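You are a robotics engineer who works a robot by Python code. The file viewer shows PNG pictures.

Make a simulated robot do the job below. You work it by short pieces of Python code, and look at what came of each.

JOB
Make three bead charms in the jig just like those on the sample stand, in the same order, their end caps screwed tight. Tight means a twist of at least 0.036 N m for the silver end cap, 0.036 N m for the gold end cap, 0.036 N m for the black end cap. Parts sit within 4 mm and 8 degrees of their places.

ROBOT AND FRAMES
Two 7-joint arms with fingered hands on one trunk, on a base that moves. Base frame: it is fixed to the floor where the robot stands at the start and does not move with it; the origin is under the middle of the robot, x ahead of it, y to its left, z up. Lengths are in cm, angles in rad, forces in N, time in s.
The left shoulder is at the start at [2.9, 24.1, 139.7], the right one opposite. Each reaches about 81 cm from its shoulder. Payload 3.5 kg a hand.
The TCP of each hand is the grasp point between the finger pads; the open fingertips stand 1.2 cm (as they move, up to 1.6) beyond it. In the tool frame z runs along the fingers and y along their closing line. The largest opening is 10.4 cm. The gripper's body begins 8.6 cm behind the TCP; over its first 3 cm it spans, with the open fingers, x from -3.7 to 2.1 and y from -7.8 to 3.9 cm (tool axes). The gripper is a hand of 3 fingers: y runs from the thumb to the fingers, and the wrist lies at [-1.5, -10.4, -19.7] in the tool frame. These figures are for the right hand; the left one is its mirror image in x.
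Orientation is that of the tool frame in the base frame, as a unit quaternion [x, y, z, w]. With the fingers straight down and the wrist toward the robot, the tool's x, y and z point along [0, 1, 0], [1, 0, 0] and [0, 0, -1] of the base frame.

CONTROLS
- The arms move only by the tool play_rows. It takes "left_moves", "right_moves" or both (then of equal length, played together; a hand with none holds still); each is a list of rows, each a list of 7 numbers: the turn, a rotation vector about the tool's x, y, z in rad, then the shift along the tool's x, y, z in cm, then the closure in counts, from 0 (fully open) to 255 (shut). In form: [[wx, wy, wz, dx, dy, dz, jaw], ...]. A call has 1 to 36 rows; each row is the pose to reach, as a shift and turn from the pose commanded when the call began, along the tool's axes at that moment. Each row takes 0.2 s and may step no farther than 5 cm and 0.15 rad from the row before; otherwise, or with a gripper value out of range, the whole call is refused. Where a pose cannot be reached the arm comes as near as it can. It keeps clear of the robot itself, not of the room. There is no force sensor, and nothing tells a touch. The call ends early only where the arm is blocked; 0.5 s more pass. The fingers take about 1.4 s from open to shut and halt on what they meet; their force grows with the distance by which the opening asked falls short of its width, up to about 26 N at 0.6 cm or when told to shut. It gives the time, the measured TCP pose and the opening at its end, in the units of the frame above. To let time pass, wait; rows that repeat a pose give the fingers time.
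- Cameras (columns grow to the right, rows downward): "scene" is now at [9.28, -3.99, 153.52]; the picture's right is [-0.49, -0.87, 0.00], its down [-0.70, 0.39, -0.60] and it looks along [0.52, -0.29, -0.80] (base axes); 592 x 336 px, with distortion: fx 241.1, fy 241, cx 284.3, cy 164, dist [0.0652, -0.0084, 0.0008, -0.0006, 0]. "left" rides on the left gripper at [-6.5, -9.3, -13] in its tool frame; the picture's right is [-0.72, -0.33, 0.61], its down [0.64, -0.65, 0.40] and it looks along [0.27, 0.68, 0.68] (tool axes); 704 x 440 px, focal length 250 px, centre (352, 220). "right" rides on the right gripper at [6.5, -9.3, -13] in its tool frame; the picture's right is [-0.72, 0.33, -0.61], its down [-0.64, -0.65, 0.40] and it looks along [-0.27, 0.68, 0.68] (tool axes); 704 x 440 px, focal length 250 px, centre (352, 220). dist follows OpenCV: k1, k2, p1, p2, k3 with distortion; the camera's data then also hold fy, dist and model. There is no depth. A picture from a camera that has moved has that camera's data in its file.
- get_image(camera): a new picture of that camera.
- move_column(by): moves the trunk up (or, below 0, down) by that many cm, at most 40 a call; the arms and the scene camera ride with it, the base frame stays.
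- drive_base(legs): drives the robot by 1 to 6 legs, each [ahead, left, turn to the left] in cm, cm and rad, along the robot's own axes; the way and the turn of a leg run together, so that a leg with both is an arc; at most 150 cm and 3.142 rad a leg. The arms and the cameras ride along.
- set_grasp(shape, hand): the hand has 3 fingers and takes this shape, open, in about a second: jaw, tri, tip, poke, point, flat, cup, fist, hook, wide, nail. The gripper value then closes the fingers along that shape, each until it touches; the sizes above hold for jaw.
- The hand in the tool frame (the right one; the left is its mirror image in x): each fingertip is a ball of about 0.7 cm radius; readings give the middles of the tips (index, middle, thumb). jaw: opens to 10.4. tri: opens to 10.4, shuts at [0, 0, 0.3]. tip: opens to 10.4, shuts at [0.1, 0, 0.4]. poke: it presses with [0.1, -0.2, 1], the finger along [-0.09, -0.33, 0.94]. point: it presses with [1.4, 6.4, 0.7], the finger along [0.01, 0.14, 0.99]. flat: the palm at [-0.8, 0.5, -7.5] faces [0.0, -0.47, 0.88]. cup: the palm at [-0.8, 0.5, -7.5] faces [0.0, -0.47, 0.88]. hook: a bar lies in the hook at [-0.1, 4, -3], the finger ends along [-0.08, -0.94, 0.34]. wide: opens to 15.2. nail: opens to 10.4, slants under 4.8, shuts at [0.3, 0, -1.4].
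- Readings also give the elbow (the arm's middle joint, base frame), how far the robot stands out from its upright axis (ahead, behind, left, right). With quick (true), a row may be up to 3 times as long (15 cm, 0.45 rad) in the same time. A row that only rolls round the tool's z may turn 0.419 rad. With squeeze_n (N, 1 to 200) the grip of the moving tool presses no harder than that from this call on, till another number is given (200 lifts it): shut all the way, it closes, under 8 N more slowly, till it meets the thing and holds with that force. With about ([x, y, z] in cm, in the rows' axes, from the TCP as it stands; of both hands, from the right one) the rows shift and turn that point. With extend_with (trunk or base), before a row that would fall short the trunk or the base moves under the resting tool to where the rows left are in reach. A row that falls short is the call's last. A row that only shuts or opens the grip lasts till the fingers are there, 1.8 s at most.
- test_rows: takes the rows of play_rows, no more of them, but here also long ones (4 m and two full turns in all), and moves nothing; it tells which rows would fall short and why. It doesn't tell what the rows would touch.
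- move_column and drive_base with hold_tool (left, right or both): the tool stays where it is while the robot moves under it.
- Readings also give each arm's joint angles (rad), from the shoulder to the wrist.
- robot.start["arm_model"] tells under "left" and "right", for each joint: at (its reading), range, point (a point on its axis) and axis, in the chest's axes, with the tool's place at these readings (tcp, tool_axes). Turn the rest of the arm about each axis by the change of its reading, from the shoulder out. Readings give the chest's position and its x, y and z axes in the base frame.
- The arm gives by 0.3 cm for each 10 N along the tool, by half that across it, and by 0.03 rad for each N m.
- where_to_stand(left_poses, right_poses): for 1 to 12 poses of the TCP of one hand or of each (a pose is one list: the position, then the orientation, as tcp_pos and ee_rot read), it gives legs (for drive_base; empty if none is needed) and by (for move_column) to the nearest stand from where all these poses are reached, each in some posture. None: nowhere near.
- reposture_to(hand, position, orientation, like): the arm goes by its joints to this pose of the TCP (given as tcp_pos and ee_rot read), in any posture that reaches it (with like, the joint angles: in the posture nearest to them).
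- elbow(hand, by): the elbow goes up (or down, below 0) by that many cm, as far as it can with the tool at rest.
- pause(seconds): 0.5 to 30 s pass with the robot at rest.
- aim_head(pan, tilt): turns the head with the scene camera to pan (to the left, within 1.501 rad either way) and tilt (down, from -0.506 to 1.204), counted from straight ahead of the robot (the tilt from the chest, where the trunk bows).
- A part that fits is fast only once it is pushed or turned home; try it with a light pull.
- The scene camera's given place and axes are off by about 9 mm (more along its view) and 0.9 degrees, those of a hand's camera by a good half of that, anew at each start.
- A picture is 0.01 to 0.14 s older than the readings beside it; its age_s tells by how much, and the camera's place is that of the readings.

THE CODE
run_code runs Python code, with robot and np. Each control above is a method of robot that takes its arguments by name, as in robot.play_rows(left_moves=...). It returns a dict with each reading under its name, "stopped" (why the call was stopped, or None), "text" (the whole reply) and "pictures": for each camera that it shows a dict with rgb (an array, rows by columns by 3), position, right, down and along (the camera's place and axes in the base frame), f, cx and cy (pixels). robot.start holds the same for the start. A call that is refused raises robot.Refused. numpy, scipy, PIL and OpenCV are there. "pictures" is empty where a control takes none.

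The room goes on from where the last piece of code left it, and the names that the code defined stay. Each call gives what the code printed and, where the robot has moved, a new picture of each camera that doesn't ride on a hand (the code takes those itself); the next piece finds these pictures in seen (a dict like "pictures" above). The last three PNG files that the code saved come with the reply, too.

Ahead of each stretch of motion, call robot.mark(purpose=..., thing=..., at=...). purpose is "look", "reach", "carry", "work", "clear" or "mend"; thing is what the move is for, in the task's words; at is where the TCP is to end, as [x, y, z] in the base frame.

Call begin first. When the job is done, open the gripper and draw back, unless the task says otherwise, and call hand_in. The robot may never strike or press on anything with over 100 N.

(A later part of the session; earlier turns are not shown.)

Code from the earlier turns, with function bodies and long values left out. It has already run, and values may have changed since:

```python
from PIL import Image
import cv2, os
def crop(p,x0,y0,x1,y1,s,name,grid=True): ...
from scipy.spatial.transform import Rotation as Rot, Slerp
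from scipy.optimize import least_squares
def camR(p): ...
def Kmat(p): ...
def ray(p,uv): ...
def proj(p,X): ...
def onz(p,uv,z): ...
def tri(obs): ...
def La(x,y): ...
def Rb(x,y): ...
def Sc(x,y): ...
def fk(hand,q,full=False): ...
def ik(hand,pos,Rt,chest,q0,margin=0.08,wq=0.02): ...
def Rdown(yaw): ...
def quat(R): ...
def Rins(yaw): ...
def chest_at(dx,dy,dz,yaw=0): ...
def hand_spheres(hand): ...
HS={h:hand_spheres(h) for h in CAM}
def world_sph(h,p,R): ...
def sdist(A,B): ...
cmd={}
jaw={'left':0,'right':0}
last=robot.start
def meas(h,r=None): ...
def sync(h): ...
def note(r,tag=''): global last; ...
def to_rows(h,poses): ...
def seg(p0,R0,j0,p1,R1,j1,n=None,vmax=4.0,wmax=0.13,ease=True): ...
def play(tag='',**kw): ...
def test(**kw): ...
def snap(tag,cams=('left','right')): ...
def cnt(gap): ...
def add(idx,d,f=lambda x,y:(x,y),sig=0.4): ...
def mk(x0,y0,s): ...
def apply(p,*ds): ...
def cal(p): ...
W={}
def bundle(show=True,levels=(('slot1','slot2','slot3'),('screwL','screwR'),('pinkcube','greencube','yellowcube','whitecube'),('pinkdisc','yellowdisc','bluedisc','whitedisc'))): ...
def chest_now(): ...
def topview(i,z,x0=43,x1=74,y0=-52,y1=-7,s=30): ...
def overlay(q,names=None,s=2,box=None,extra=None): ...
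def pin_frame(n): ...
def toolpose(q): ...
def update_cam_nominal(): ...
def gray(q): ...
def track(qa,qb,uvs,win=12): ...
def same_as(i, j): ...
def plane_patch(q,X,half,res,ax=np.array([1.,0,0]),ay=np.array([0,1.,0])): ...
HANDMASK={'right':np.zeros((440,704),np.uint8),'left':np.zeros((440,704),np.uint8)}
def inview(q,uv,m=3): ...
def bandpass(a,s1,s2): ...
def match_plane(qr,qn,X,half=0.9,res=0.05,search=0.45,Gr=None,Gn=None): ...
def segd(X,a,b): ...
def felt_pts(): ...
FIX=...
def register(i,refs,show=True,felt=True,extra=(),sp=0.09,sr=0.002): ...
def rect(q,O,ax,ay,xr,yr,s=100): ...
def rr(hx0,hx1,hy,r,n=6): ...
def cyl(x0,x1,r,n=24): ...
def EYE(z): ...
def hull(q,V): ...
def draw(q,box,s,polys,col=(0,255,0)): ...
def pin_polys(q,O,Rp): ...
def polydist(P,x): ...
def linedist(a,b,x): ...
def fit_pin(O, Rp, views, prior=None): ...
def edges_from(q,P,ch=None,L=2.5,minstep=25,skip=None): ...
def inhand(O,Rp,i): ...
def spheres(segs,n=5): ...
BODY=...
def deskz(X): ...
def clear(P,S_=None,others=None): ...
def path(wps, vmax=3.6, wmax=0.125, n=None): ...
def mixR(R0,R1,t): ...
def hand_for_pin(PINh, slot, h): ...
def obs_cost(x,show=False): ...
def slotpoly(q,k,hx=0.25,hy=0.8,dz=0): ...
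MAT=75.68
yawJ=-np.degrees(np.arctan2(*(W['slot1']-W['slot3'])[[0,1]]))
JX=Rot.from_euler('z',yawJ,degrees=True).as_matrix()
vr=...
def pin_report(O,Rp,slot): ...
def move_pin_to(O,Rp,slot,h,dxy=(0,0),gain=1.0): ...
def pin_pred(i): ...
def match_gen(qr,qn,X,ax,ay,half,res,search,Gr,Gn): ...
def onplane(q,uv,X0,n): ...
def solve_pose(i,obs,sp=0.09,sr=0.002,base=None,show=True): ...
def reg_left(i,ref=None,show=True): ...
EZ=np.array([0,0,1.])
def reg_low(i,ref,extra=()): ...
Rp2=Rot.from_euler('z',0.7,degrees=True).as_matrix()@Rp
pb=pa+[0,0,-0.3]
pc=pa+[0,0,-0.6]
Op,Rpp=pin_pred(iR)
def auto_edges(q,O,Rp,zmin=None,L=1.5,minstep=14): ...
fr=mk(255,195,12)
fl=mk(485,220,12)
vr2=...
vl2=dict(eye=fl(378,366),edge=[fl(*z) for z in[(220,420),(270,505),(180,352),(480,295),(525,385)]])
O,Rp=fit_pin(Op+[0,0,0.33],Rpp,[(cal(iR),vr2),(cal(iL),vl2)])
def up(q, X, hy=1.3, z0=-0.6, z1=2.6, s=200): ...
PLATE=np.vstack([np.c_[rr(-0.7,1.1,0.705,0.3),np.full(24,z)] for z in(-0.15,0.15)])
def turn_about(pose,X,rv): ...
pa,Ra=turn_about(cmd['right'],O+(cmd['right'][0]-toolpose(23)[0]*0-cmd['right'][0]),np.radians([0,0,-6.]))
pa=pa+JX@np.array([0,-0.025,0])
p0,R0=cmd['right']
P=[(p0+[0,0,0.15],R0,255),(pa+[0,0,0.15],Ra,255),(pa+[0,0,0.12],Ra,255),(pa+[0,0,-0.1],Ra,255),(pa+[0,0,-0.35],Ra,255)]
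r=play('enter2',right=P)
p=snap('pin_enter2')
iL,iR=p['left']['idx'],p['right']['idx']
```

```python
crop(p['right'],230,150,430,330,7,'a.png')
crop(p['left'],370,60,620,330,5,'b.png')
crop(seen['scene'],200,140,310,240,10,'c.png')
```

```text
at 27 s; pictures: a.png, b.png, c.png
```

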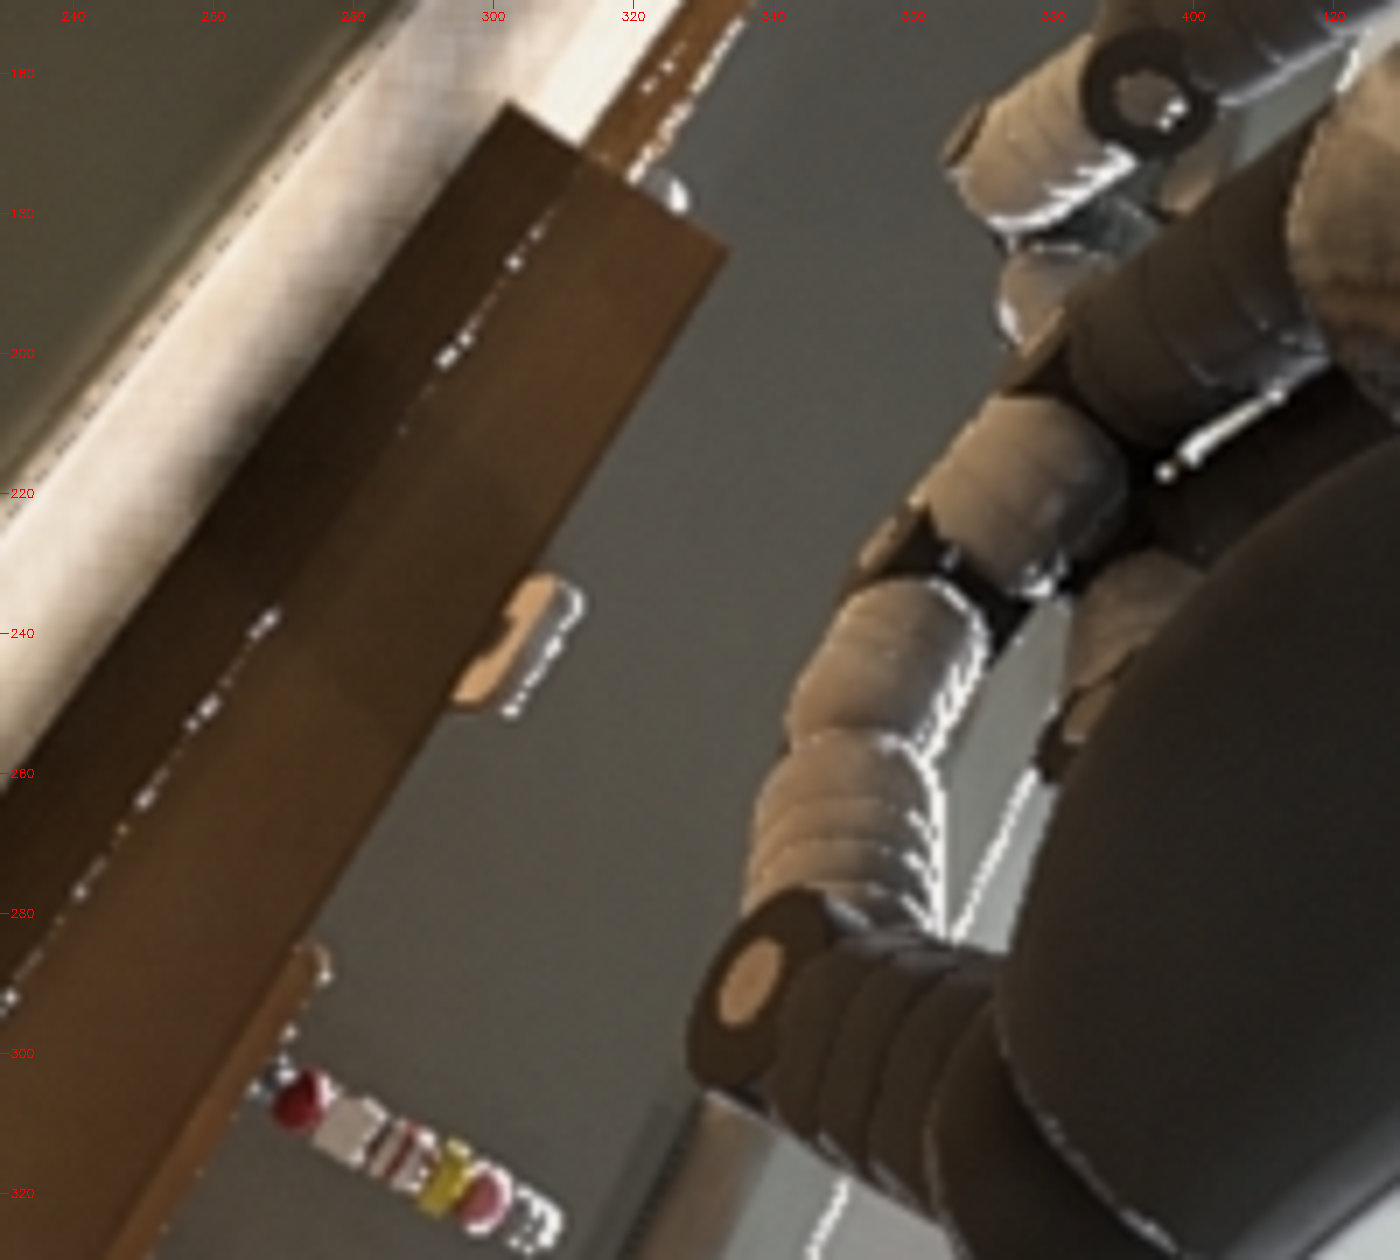

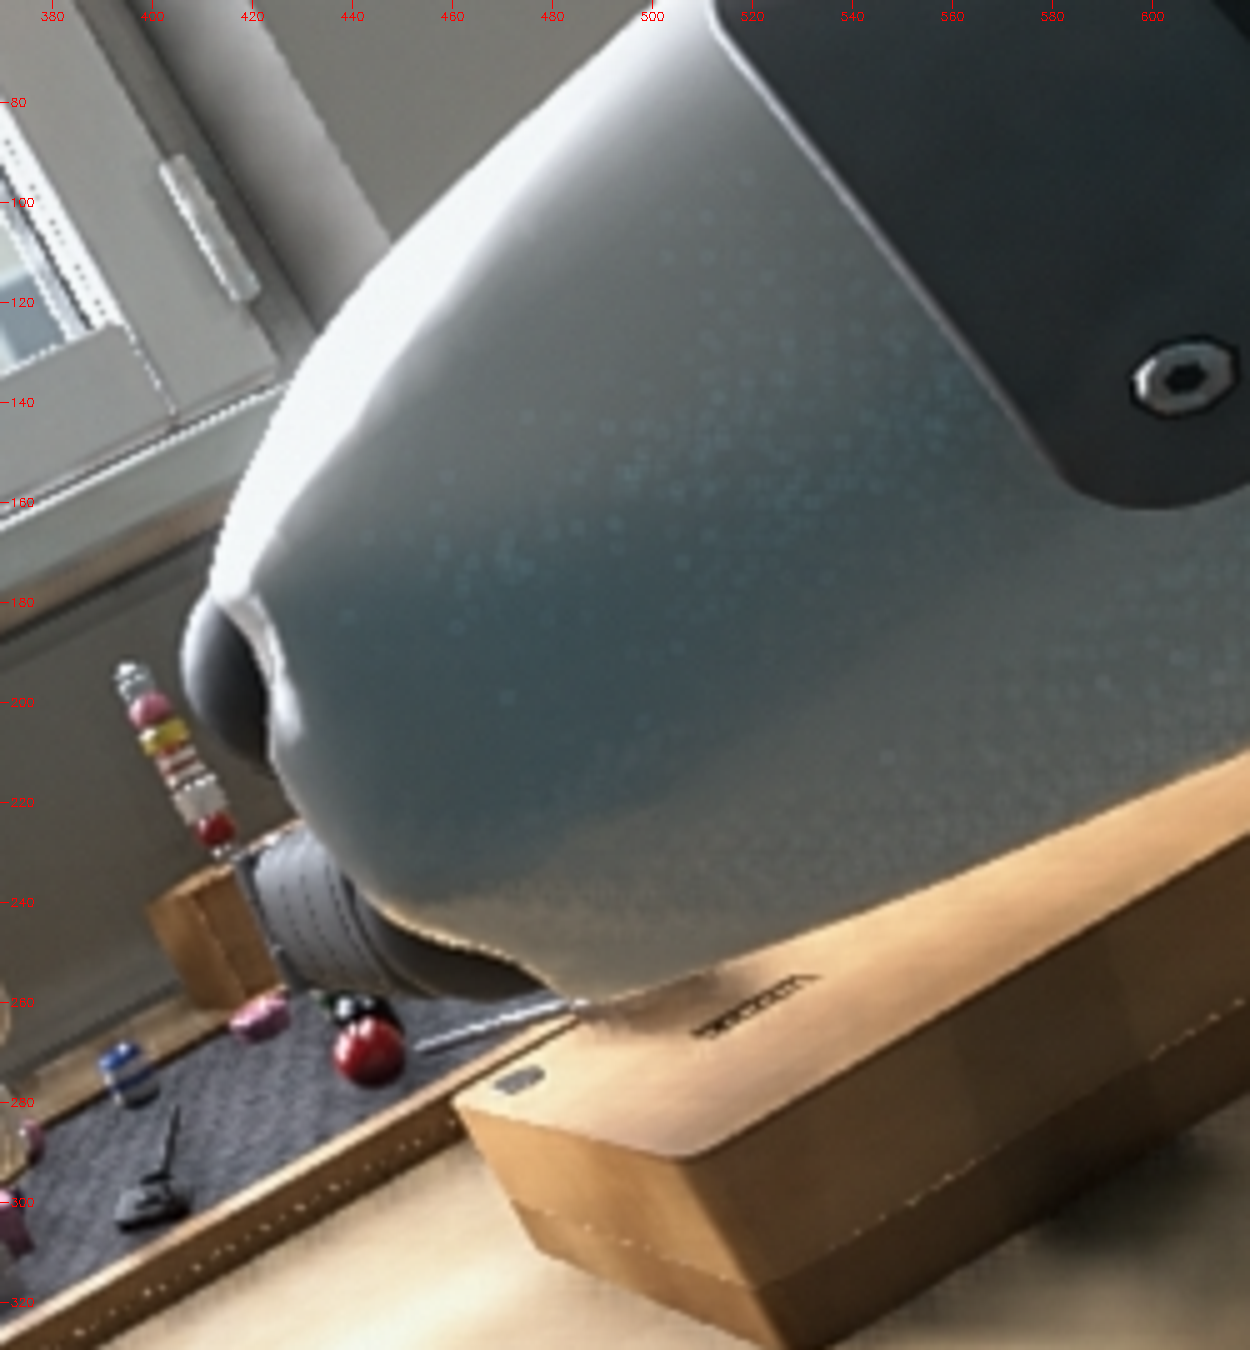

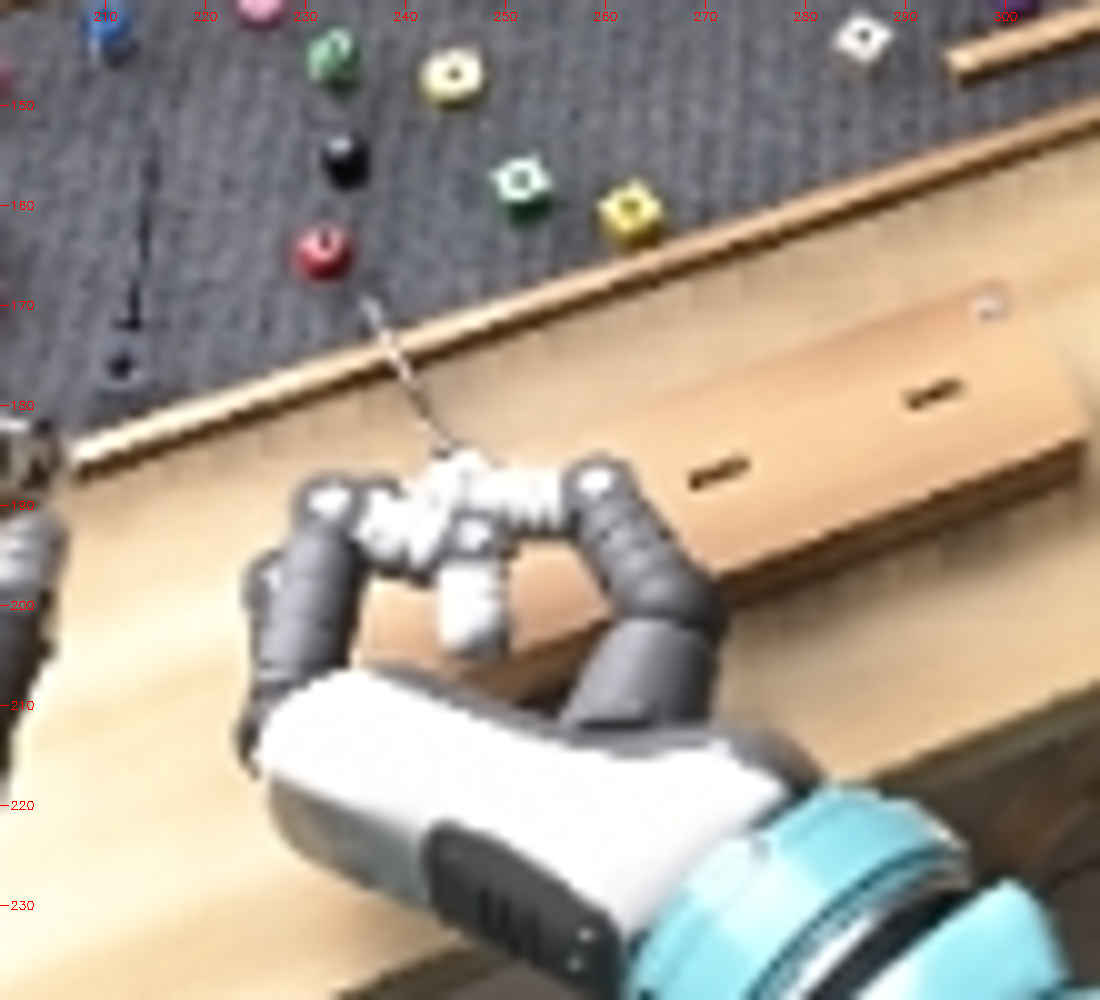

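```python
fr=mk(230,150,7);fl=mk(370,60,5)
tipL=fl(416,1050);rodL=fl(565,1007);endR=fr(540,650)
def f(x):
    O=x[:3];Rq=Rot.from_euler('ZY',x[3:5]).as_matrix();u=Rq[:,0]
    a,b=proj(cal(iL),[O+u*1.4,O+u*7.8]);
    return np.r_[b-tipL,linedist(a,b,np.array(rodL)),proj(cal(iR),O-0.7*u)-endR,((O+u*7.8)[2]-(MAT+0.15))/0.3]
s=least_squares(f,[51.5,-21.7,77.6,0,0.2]);print(s.x,np.degrees(s.x[3:]),s.fun)
Of=s.x[:3];uf=Rot.from_euler('ZY',s.x[3:5]).as_matrix()[:,0];print('tip',Of+7.8*uf)
def Rpick(u,rel):  # pinch across the rod, hand leaning toward the tip so that the rod droops rel degrees in the hand
    y=np.cross(EZ,u);y/=np.linalg.norm(y);x=-np.array(u);R=np.array([x,y,np.cross(x,y)]).T
    return R@Rot.from_euler('y',rel,degrees=True).as_matrix()
ch=chest_now();g=Of+uf*3.4
for rel in (0,10,20,25):
    R=Rpick(uf,rel);q,e=ik('right',g-R@[0.1,0,0.4],R,ch,np.array([1.0,.6,-.6,1.3,1.4,-1.4,-1.]));print(rel,R[:,2],(R.T@uf),q,round(e,2))
```

```text
[ 50.817 -21.524  77.76   -0.048   0.199] [-2.733 11.397] [ 0.264  0.548 -0.542 -0.257 -0.234  1.294]
tip [ 58.454 -21.889  76.218]
0 [-0.197  0.009 -0.98 ] [-1.  0.  0.] [ 0.974  0.447 -0.753  1.37   1.423 -1.493 -0.876] 0.0
10 [-0.364  0.017 -0.931] [-0.985  0.    -0.174] [ 1.046  0.359 -0.75   1.13   1.485 -1.61  -0.906] 0.0
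20 [-0.52   0.025 -0.854] [-0.94   0.    -0.342] [ 1.129  0.242 -0.722  0.816  1.493 -1.733 -0.971] 0.0
25 [-0.593  0.028 -0.805] [-0.906  0.    -0.423] [ 1.201  0.167 -0.724  0.585  1.49  -1.783 -1.043] 0.0
at 27 s; pictures: none, as the robot has not moved
```

```python
TIPS=spheres([((.1,.7,.4),(.2,2.2,-1.2),.75,.75),((.2,2.2,-1.2),(.4,3.6,-3.2),.75,.85),((.4,3.6,-3.2),(.6,3,-7.5),.9,1.1),((-1.2,3.5,-3),(-1.2,3,-7.5),.9,1.1),((-1.2,3.5,-3),(-.9,0,-3.2),.8,.8),((.1,-.7,.4),(.2,-2.8,-1.4),.75,1.0),((.2,-2.8,-1.4),(0,-4.4,-5.5),1.0,1.3),((0,-4.5,-6),(-.3,-3,-9.5),1.8,2.3)]+BODY);HS['right']=TIPS
Rg=Rpick(uf,20);g=Of+uf*3.4;pg=g-Rg@[0.1,0,0.4]
robot.mark(purpose='mend',thing='silver pin',at=list(map(float,pg)))
p0,R0=cmd['right'];pm=np.array([51.5,-24.,87.]);Rm=mixR(R0,Rg,0.35)
P1=path([(p0,R0,255),(p0+[0,-0.3,2.5],mixR(R0,Rg,0.04),255),(pm,Rm,255)])
P2=path([(pm,Rm,0),(np.array([54.,-23,85.]),mixR(R0,Rg,0.8),cnt(3)),(pg+[0,0,3.0],Rg,cnt(1.5))])
print(clear(P1),clear(P2));t=test(right=P1+P2)
if 'every row' in t['text']:
    play('rise',right=P1)
    r=note(robot.set_grasp(shape='tip',hand='right'),'tip');jaw['right']=0;print(r['right_fingertips'])
    r=play('overfallen',right=P2);print(r['right_fingertips'])
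    p=snap('fallen');iL,iR=p['left']['idx'],p['right']['idx'];reg_left(iL)
    Image.fromarray(overlay(p['right'],s=2)).save('a.png');crop(p['left'],400,150,600,310,7,'b.png')
```

```text
[[4.1 5.8 7.  7.9 8.3 8.5 8.5]
 [4.4 4.9 5.3 5.8 6.3 6.6 6.7]] [[8.5 8.5 8.7 8.9 9.5 9.3 8.9 8.4 7.4 5.8 4.  3.4]
 [6.7 6.7 6.6 6.5 6.3 6.1 5.8 5.6 5.1 4.4 3.9 3.6]]
every row is in reach
right fingertips at the last pose, as now bent (base frame): [[54.8, -21.4, 81.8], [58.1, -22.1, 84.6], [54.9, -22.4, 81.8]]
rise right t 29.1 pos [ 51.5  -24.13  87.14] err [ 0.   -0.13  0.14] roterr [-0.005  0.003 -0.004] gap 0.02 q [0.733, 0.756, -0.817, 2.421, 0.449, -1.328, -0.339]
[[-0.04, 5.75, 0.13], [-0.85, -0.34, -4.81], [-0.02, -5.85, 0.32]]
overfallen right t 33.1 pos [ 54.32 -21.48  80.52] err [-0.119  0.217  0.143] roterr [-0.004  0.003 -0.005] gap 1.78 q [1.155, 0.295, -0.775, 0.934, 1.581, -1.738, -0.864]
[[0.06, 1.24, 0.26], [-0.88, -0.4, -4.94], [0.07, -1.23, 0.15]]
reg 28 left 18 med 0.07 max 0.2 [ 0.011 -0.03   0.05 ] [-1.762 -1.371 -0.671]
at 33 s; pictures: scene, a.png, b.png
```

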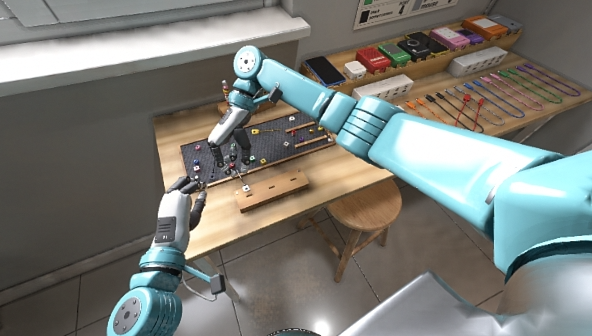

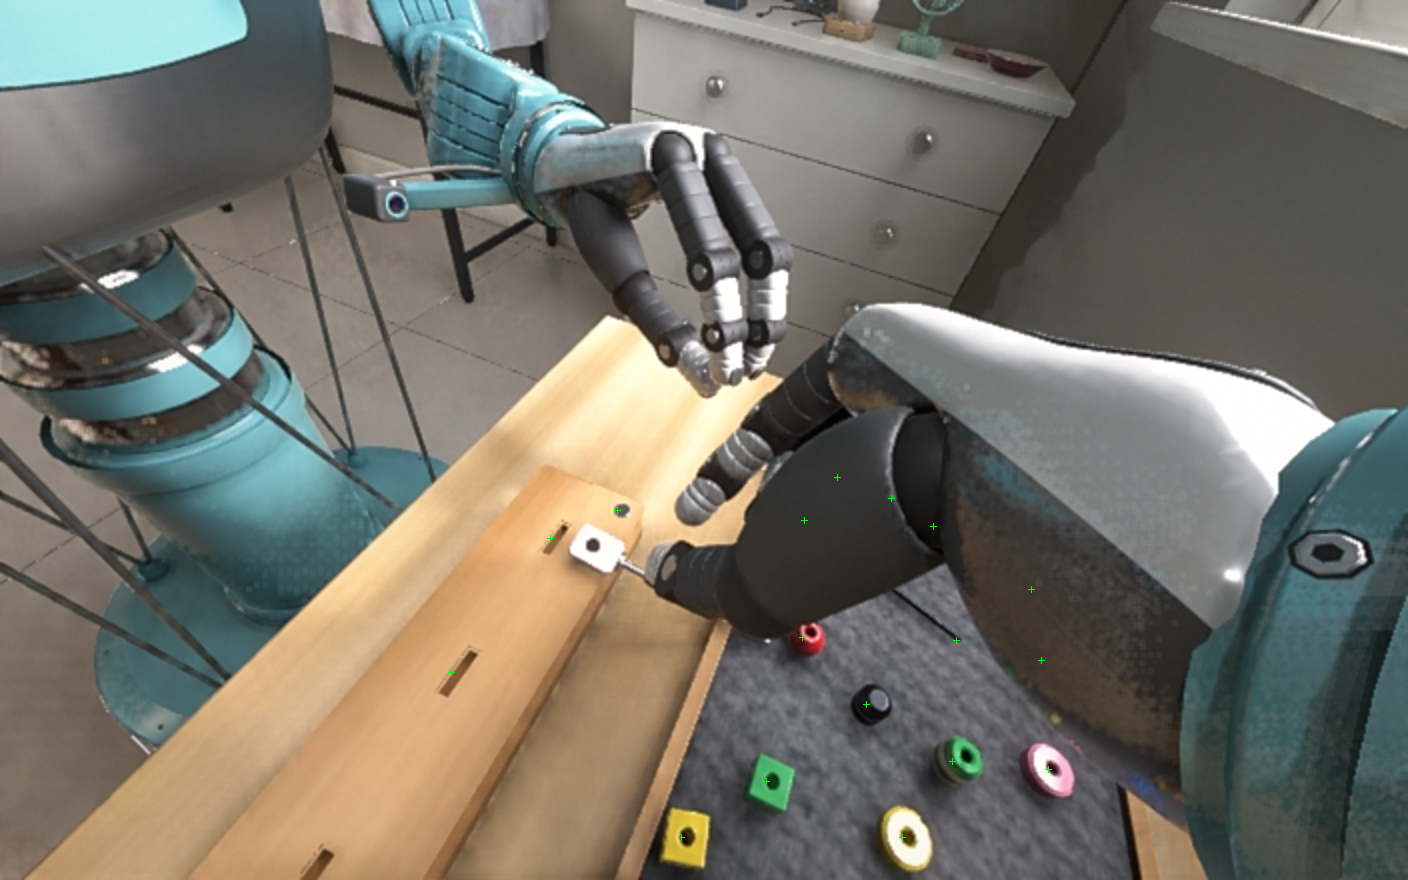

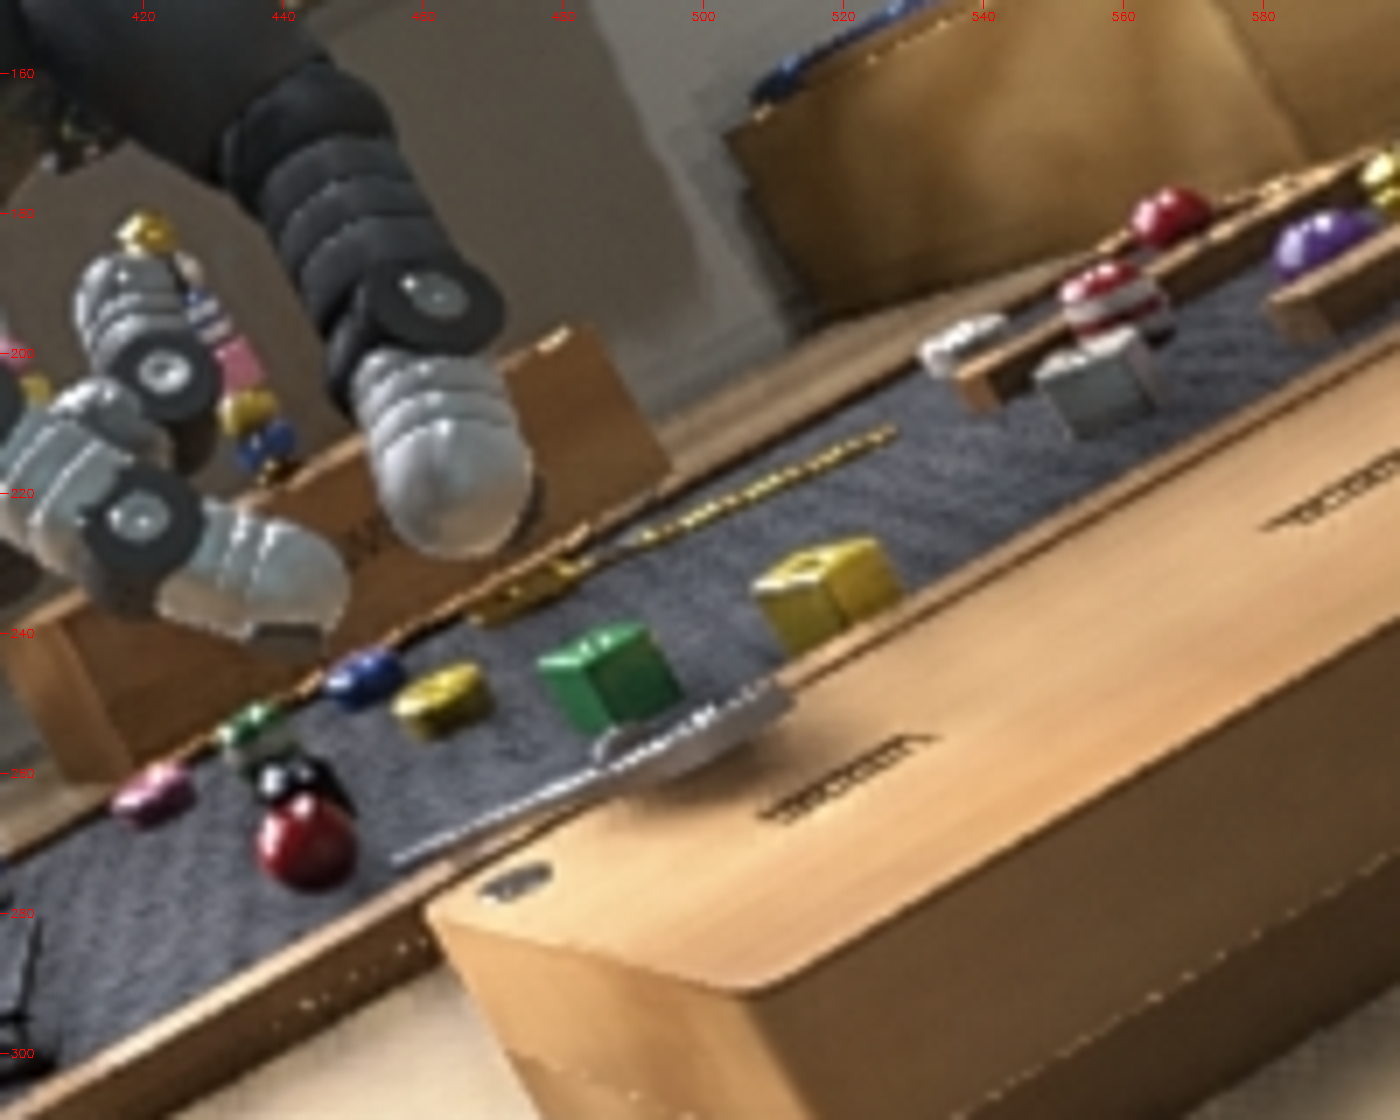

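```python
FIX.pop('slot1');
cv2.fillPoly(HANDMASK['right'],[np.array([(318,285),(335,240),(400,200),(400,320),(340,305)])],1)
o=register(iR,[11,6,17]);o=register(iR,[11,6,17])
print([(k,np.round(proj(cal(iR),W[k]),1)) for k in ('slot1','slot2','screwL')])
Image.fromarray(draw(cal(iR),(260,225,400,330),10,[slotpoly(cal(iR),'slot1')])).save('a.png')
crop(p['left'],410,200,530,290,11,'b.png')
```

```text
reg 29 right 17 med err 0.24 max 2.36 [-0.169 -0.005 -0.022] [-0.134 -1.213  0.226]
reg 29 right 17 med err 0.2 max 2.39 [-0.163 -0.009 -0.025] [-0.174 -1.333  0.249]
[('slot1', array([277.5, 268.6])), ('slot2', array([228.6, 335.7])), ('screwL', array([310.6, 254.8]))]
at 33 s; pictures: a.png, b.png
```

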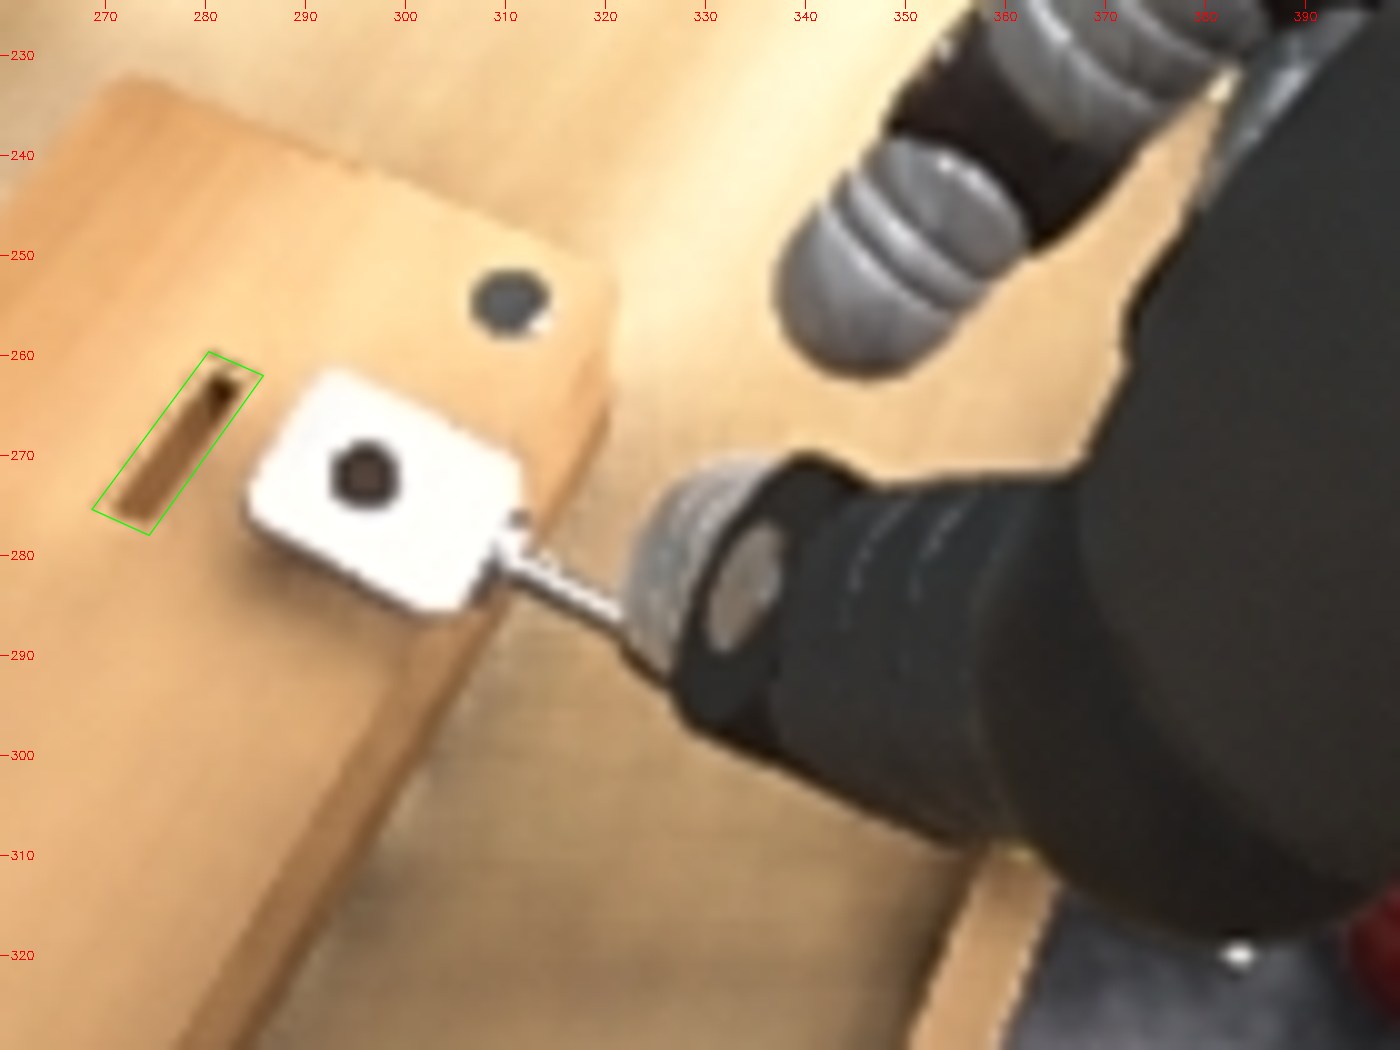

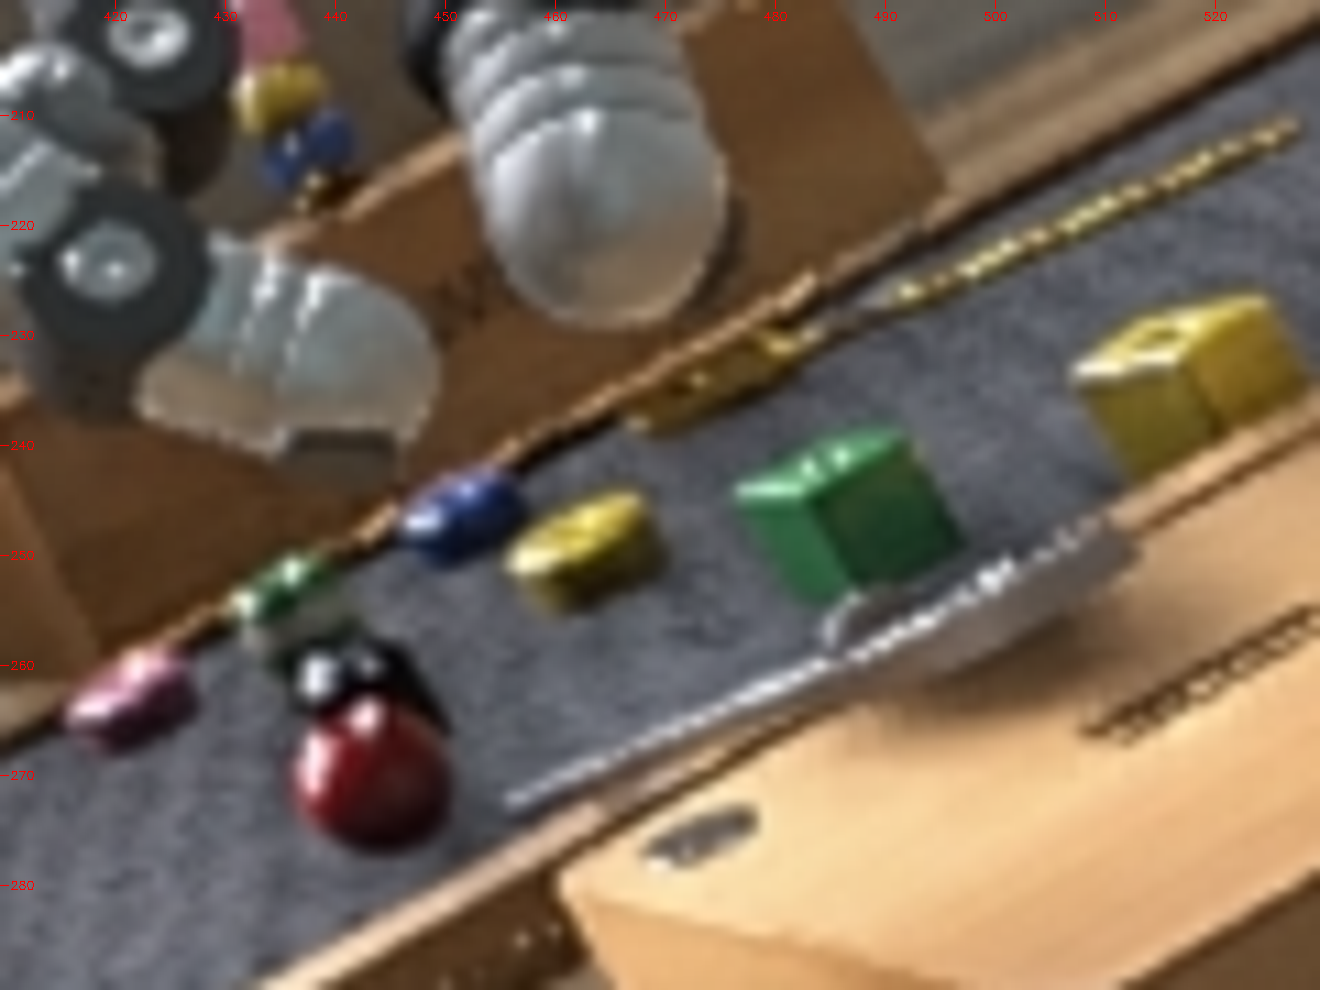

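```python
fr=mk(260,225,10);fl=mk(410,200,11)
vr=dict(eye=fr(365,476),edge=[fr(*z) for z in[(420,407),(490,447),(287,430),(310,567),(380,602)]],rod=[fr(560,587),fr(610,614)],tip=fr(1242,960))
vl=dict(tip=fl(506,812),rod=[fl(700,738),fl(800,695)],edge=[fl(*z) for z in[(1050,598),(1135,555),(1100,520),(950,665)]])
Rf=np.array([uf,np.cross(EZ,uf)/np.linalg.norm(np.cross(EZ,uf)),np.zeros(3)]);Rf[2]=np.cross(Rf[0],Rf[1])
O,Rp=fit_pin(Of,Rf.T,[(cal(iR),vr),(cal(iL),vl)]);print(O,Rp.T,'tip',O+7.8*Rp[:,0])
tp,tR=toolpose(iR);print('tcp',tp,'cmd',cmd['right'][0],Rot.from_matrix(tR@cmd['right'][1].T).as_rotvec())
for n,a,b in [('index',(863,292),(355,358)),('thumb',(725,553),(608,212))]:
    X,e_=tri([(cal(iR),fr(*a)),(cal(iL),fl(*b))]);print(n,X,e_,'tool',tR.T@(X-tp))
def ballpoly(q,X,r):
    v=X-q['position'];d=np.linalg.norm(v);v/=d;a=np.cross(v,EZ);a/=np.linalg.norm(a);b=np.cross(v,a);t=np.linspace(0,2*np.pi,40,endpoint=False)[:,None]
    return proj(q,X+(a*np.cos(t)+b*np.sin(t))*r/np.sqrt(1-(r/d)**2))
tips=[tp+tR@np.array(last['right_fingertips'][k]) for k in(0,2)]
Image.fromarray(draw(cal(iR),(275,235,395,325),11,pin_polys(cal(iR),O,Rp)+[ballpoly(cal(iR),X,0.7) for X in tips])).save('a.png')
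Image.fromarray(draw(cal(iL),(410,200,530,290),11,pin_polys(cal(iL),O,Rp)+[ballpoly(cal(iL),X,0.7) for X in tips])).save('b.png')
```

```text
fit cost 11.6 sd [0.018 0.014 0.013] [2.096 0.278 0.343] dil [ 0.001 -0.279]
[ 50.777 -21.568  77.757] [[ 0.967 -0.052 -0.251]
 [ 0.055  0.998  0.008]
 [ 0.25  -0.022  0.968]] tip [ 58.317 -21.97   75.801]
tcp [ 54.181 -21.418  80.412] cmd [ 54.439 -21.697  80.377] [-0.004  0.003 -0.002]
index [ 54.059 -20.442  80.482] [array([-0.5,  0.5]), array([-0.7, -0. ])] tool [0.184 0.968 0.026]
thumb [ 53.84  -22.681  80.509] [array([-0.,  0.]), array([-0.,  0.])] tool [ 0.284 -1.279  0.067]
at 33 s; pictures: a.png, b.png
```

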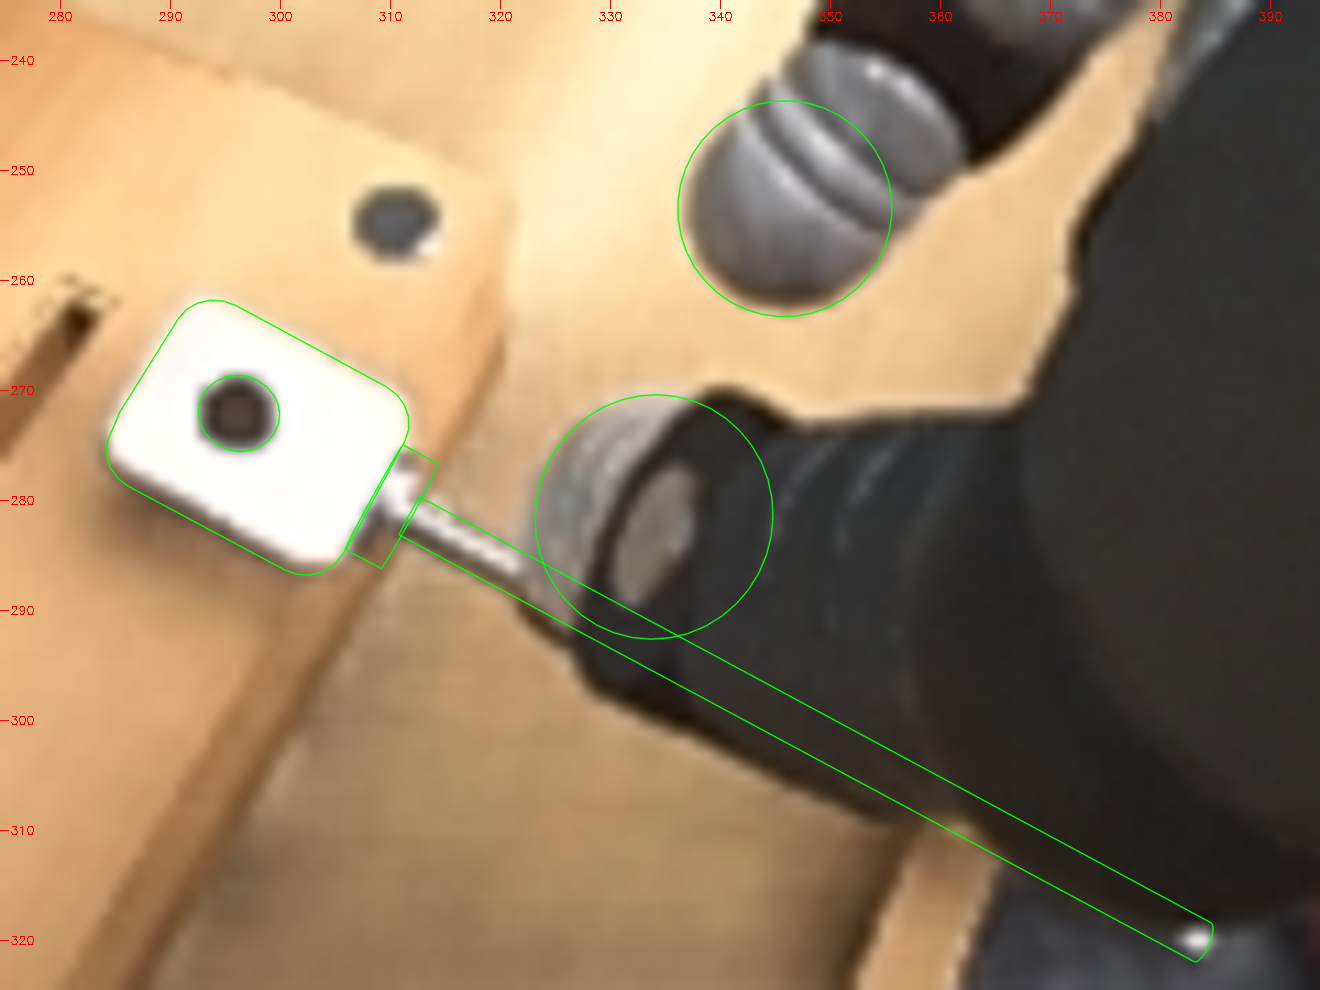

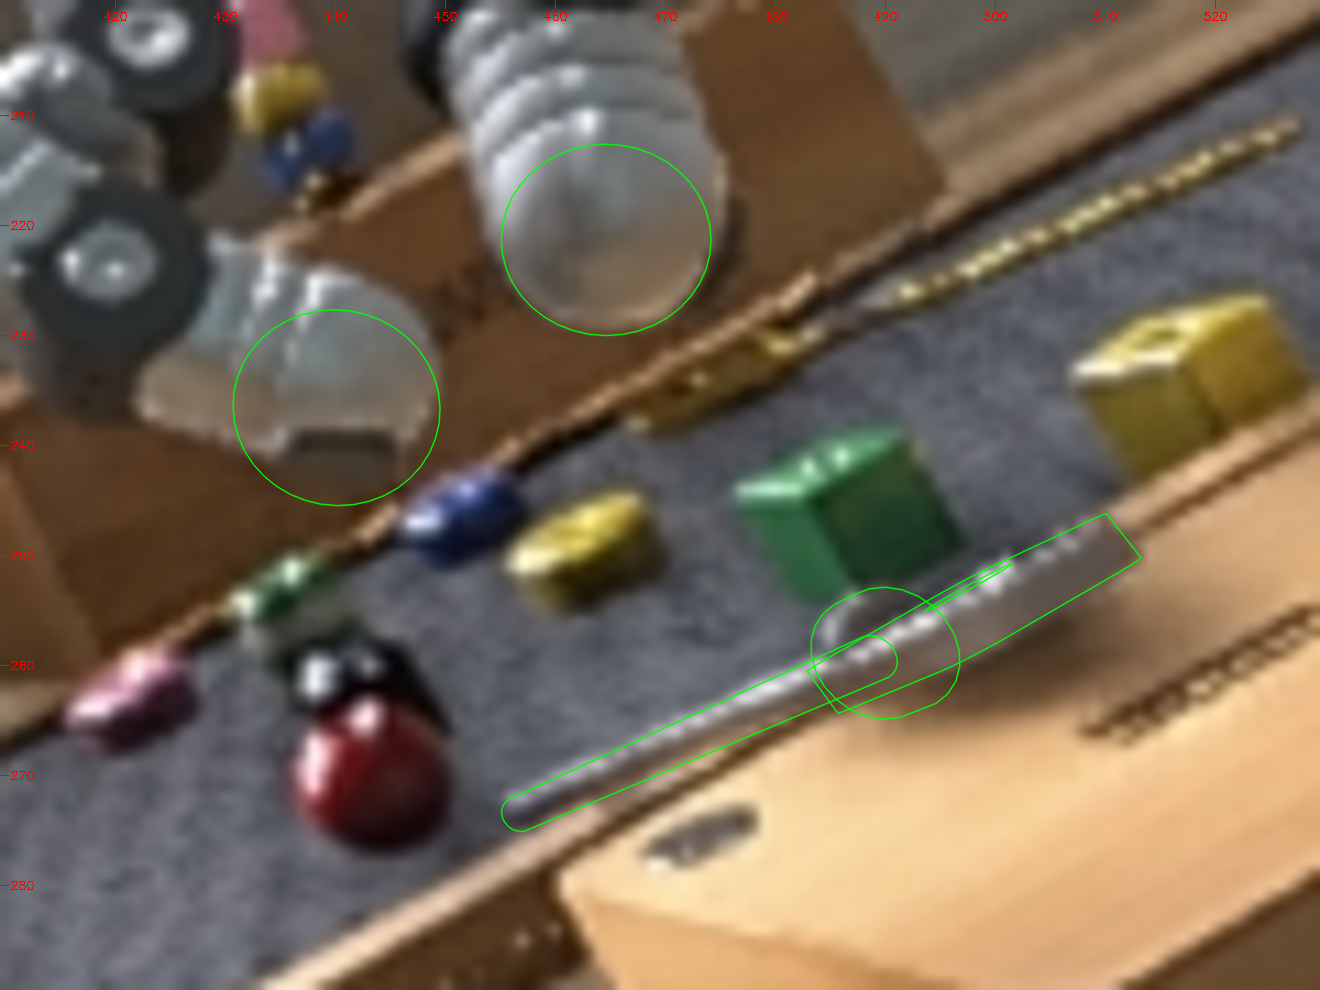

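```python
def anchor(i): cmd['right']=toolpose(i)
anchor(iR)
PINCH=np.array([0.2,-0.05,0.30])
Of,Rpf=O,Rp;Rg=Rpick(Rp[:,0],17);g=O+Rp[:,0]*3.5;pg=g-Rg@PINCH
P=path([(*cmd['right'],jaw['right']),(pg+[0,0,1.2],Rg,cnt(1.2)),(pg,Rg,cnt(1.2))],vmax=1.5);print(len(P),clear(P))
r=play('atrod',right=P);print(r['right_fingertips'])
p=snap('atrod');iL,iR=p['left']['idx'],p['right']['idx'];reg_left(iL);o=register(iR,[29,11])
tp,tR=toolpose(iR);print('tcp',tp,'cmd',cmd['right'][0],'rod in tool',tR.T@(g-tp))
tips=[tp+tR@np.array(last['right_fingertips'][k]) for k in(0,2)]
Image.fromarray(draw(cal(iR),(275,210,395,310),11,pin_polys(cal(iR),O,Rp)+[ballpoly(cal(iR),X,0.7) for X in tips])).save('a.png')
Image.fromarray(draw(cal(iL),(420,215,530,295),12,pin_polys(cal(iL),O,Rp)+[ballpoly(cal(iL),X,0.7) for X in tips])).save('b.png')
```

```text
4 [[3.5 1.7 0.4 0. ]
 [3.3 3.3 3.4 3.5]]
atrod right t 34.3 pos [ 54.8  -21.95  76.96] err [ 0.31  -0.235 -0.07 ] roterr [ 0.002 -0.005  0.001] gap 0.98 q [1.152, 0.25, -0.787, 0.775, 1.548, -1.698, -0.997]
[[0.08, 1.33, 0.41], [-0.93, -0.42, -4.69], [-0.04, -1.39, 0.43]]
reg 30 left 17 med 0.08 max 0.32 [ 0.008 -0.026  0.048] [-1.68  -1.219 -0.67 ]
reg 31 right 11 med err 0.21 max 0.56 [-0.04  -0.044 -0.064] [ 0.074 -2.422 -0.619]
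tcp [ 54.644 -21.736  76.938] cmd [ 54.49  -21.715  77.03 ] rod in tool [ 0.381 -0.037  0.3  ]
at 34 s; pictures: scene, a.png, b.png
```

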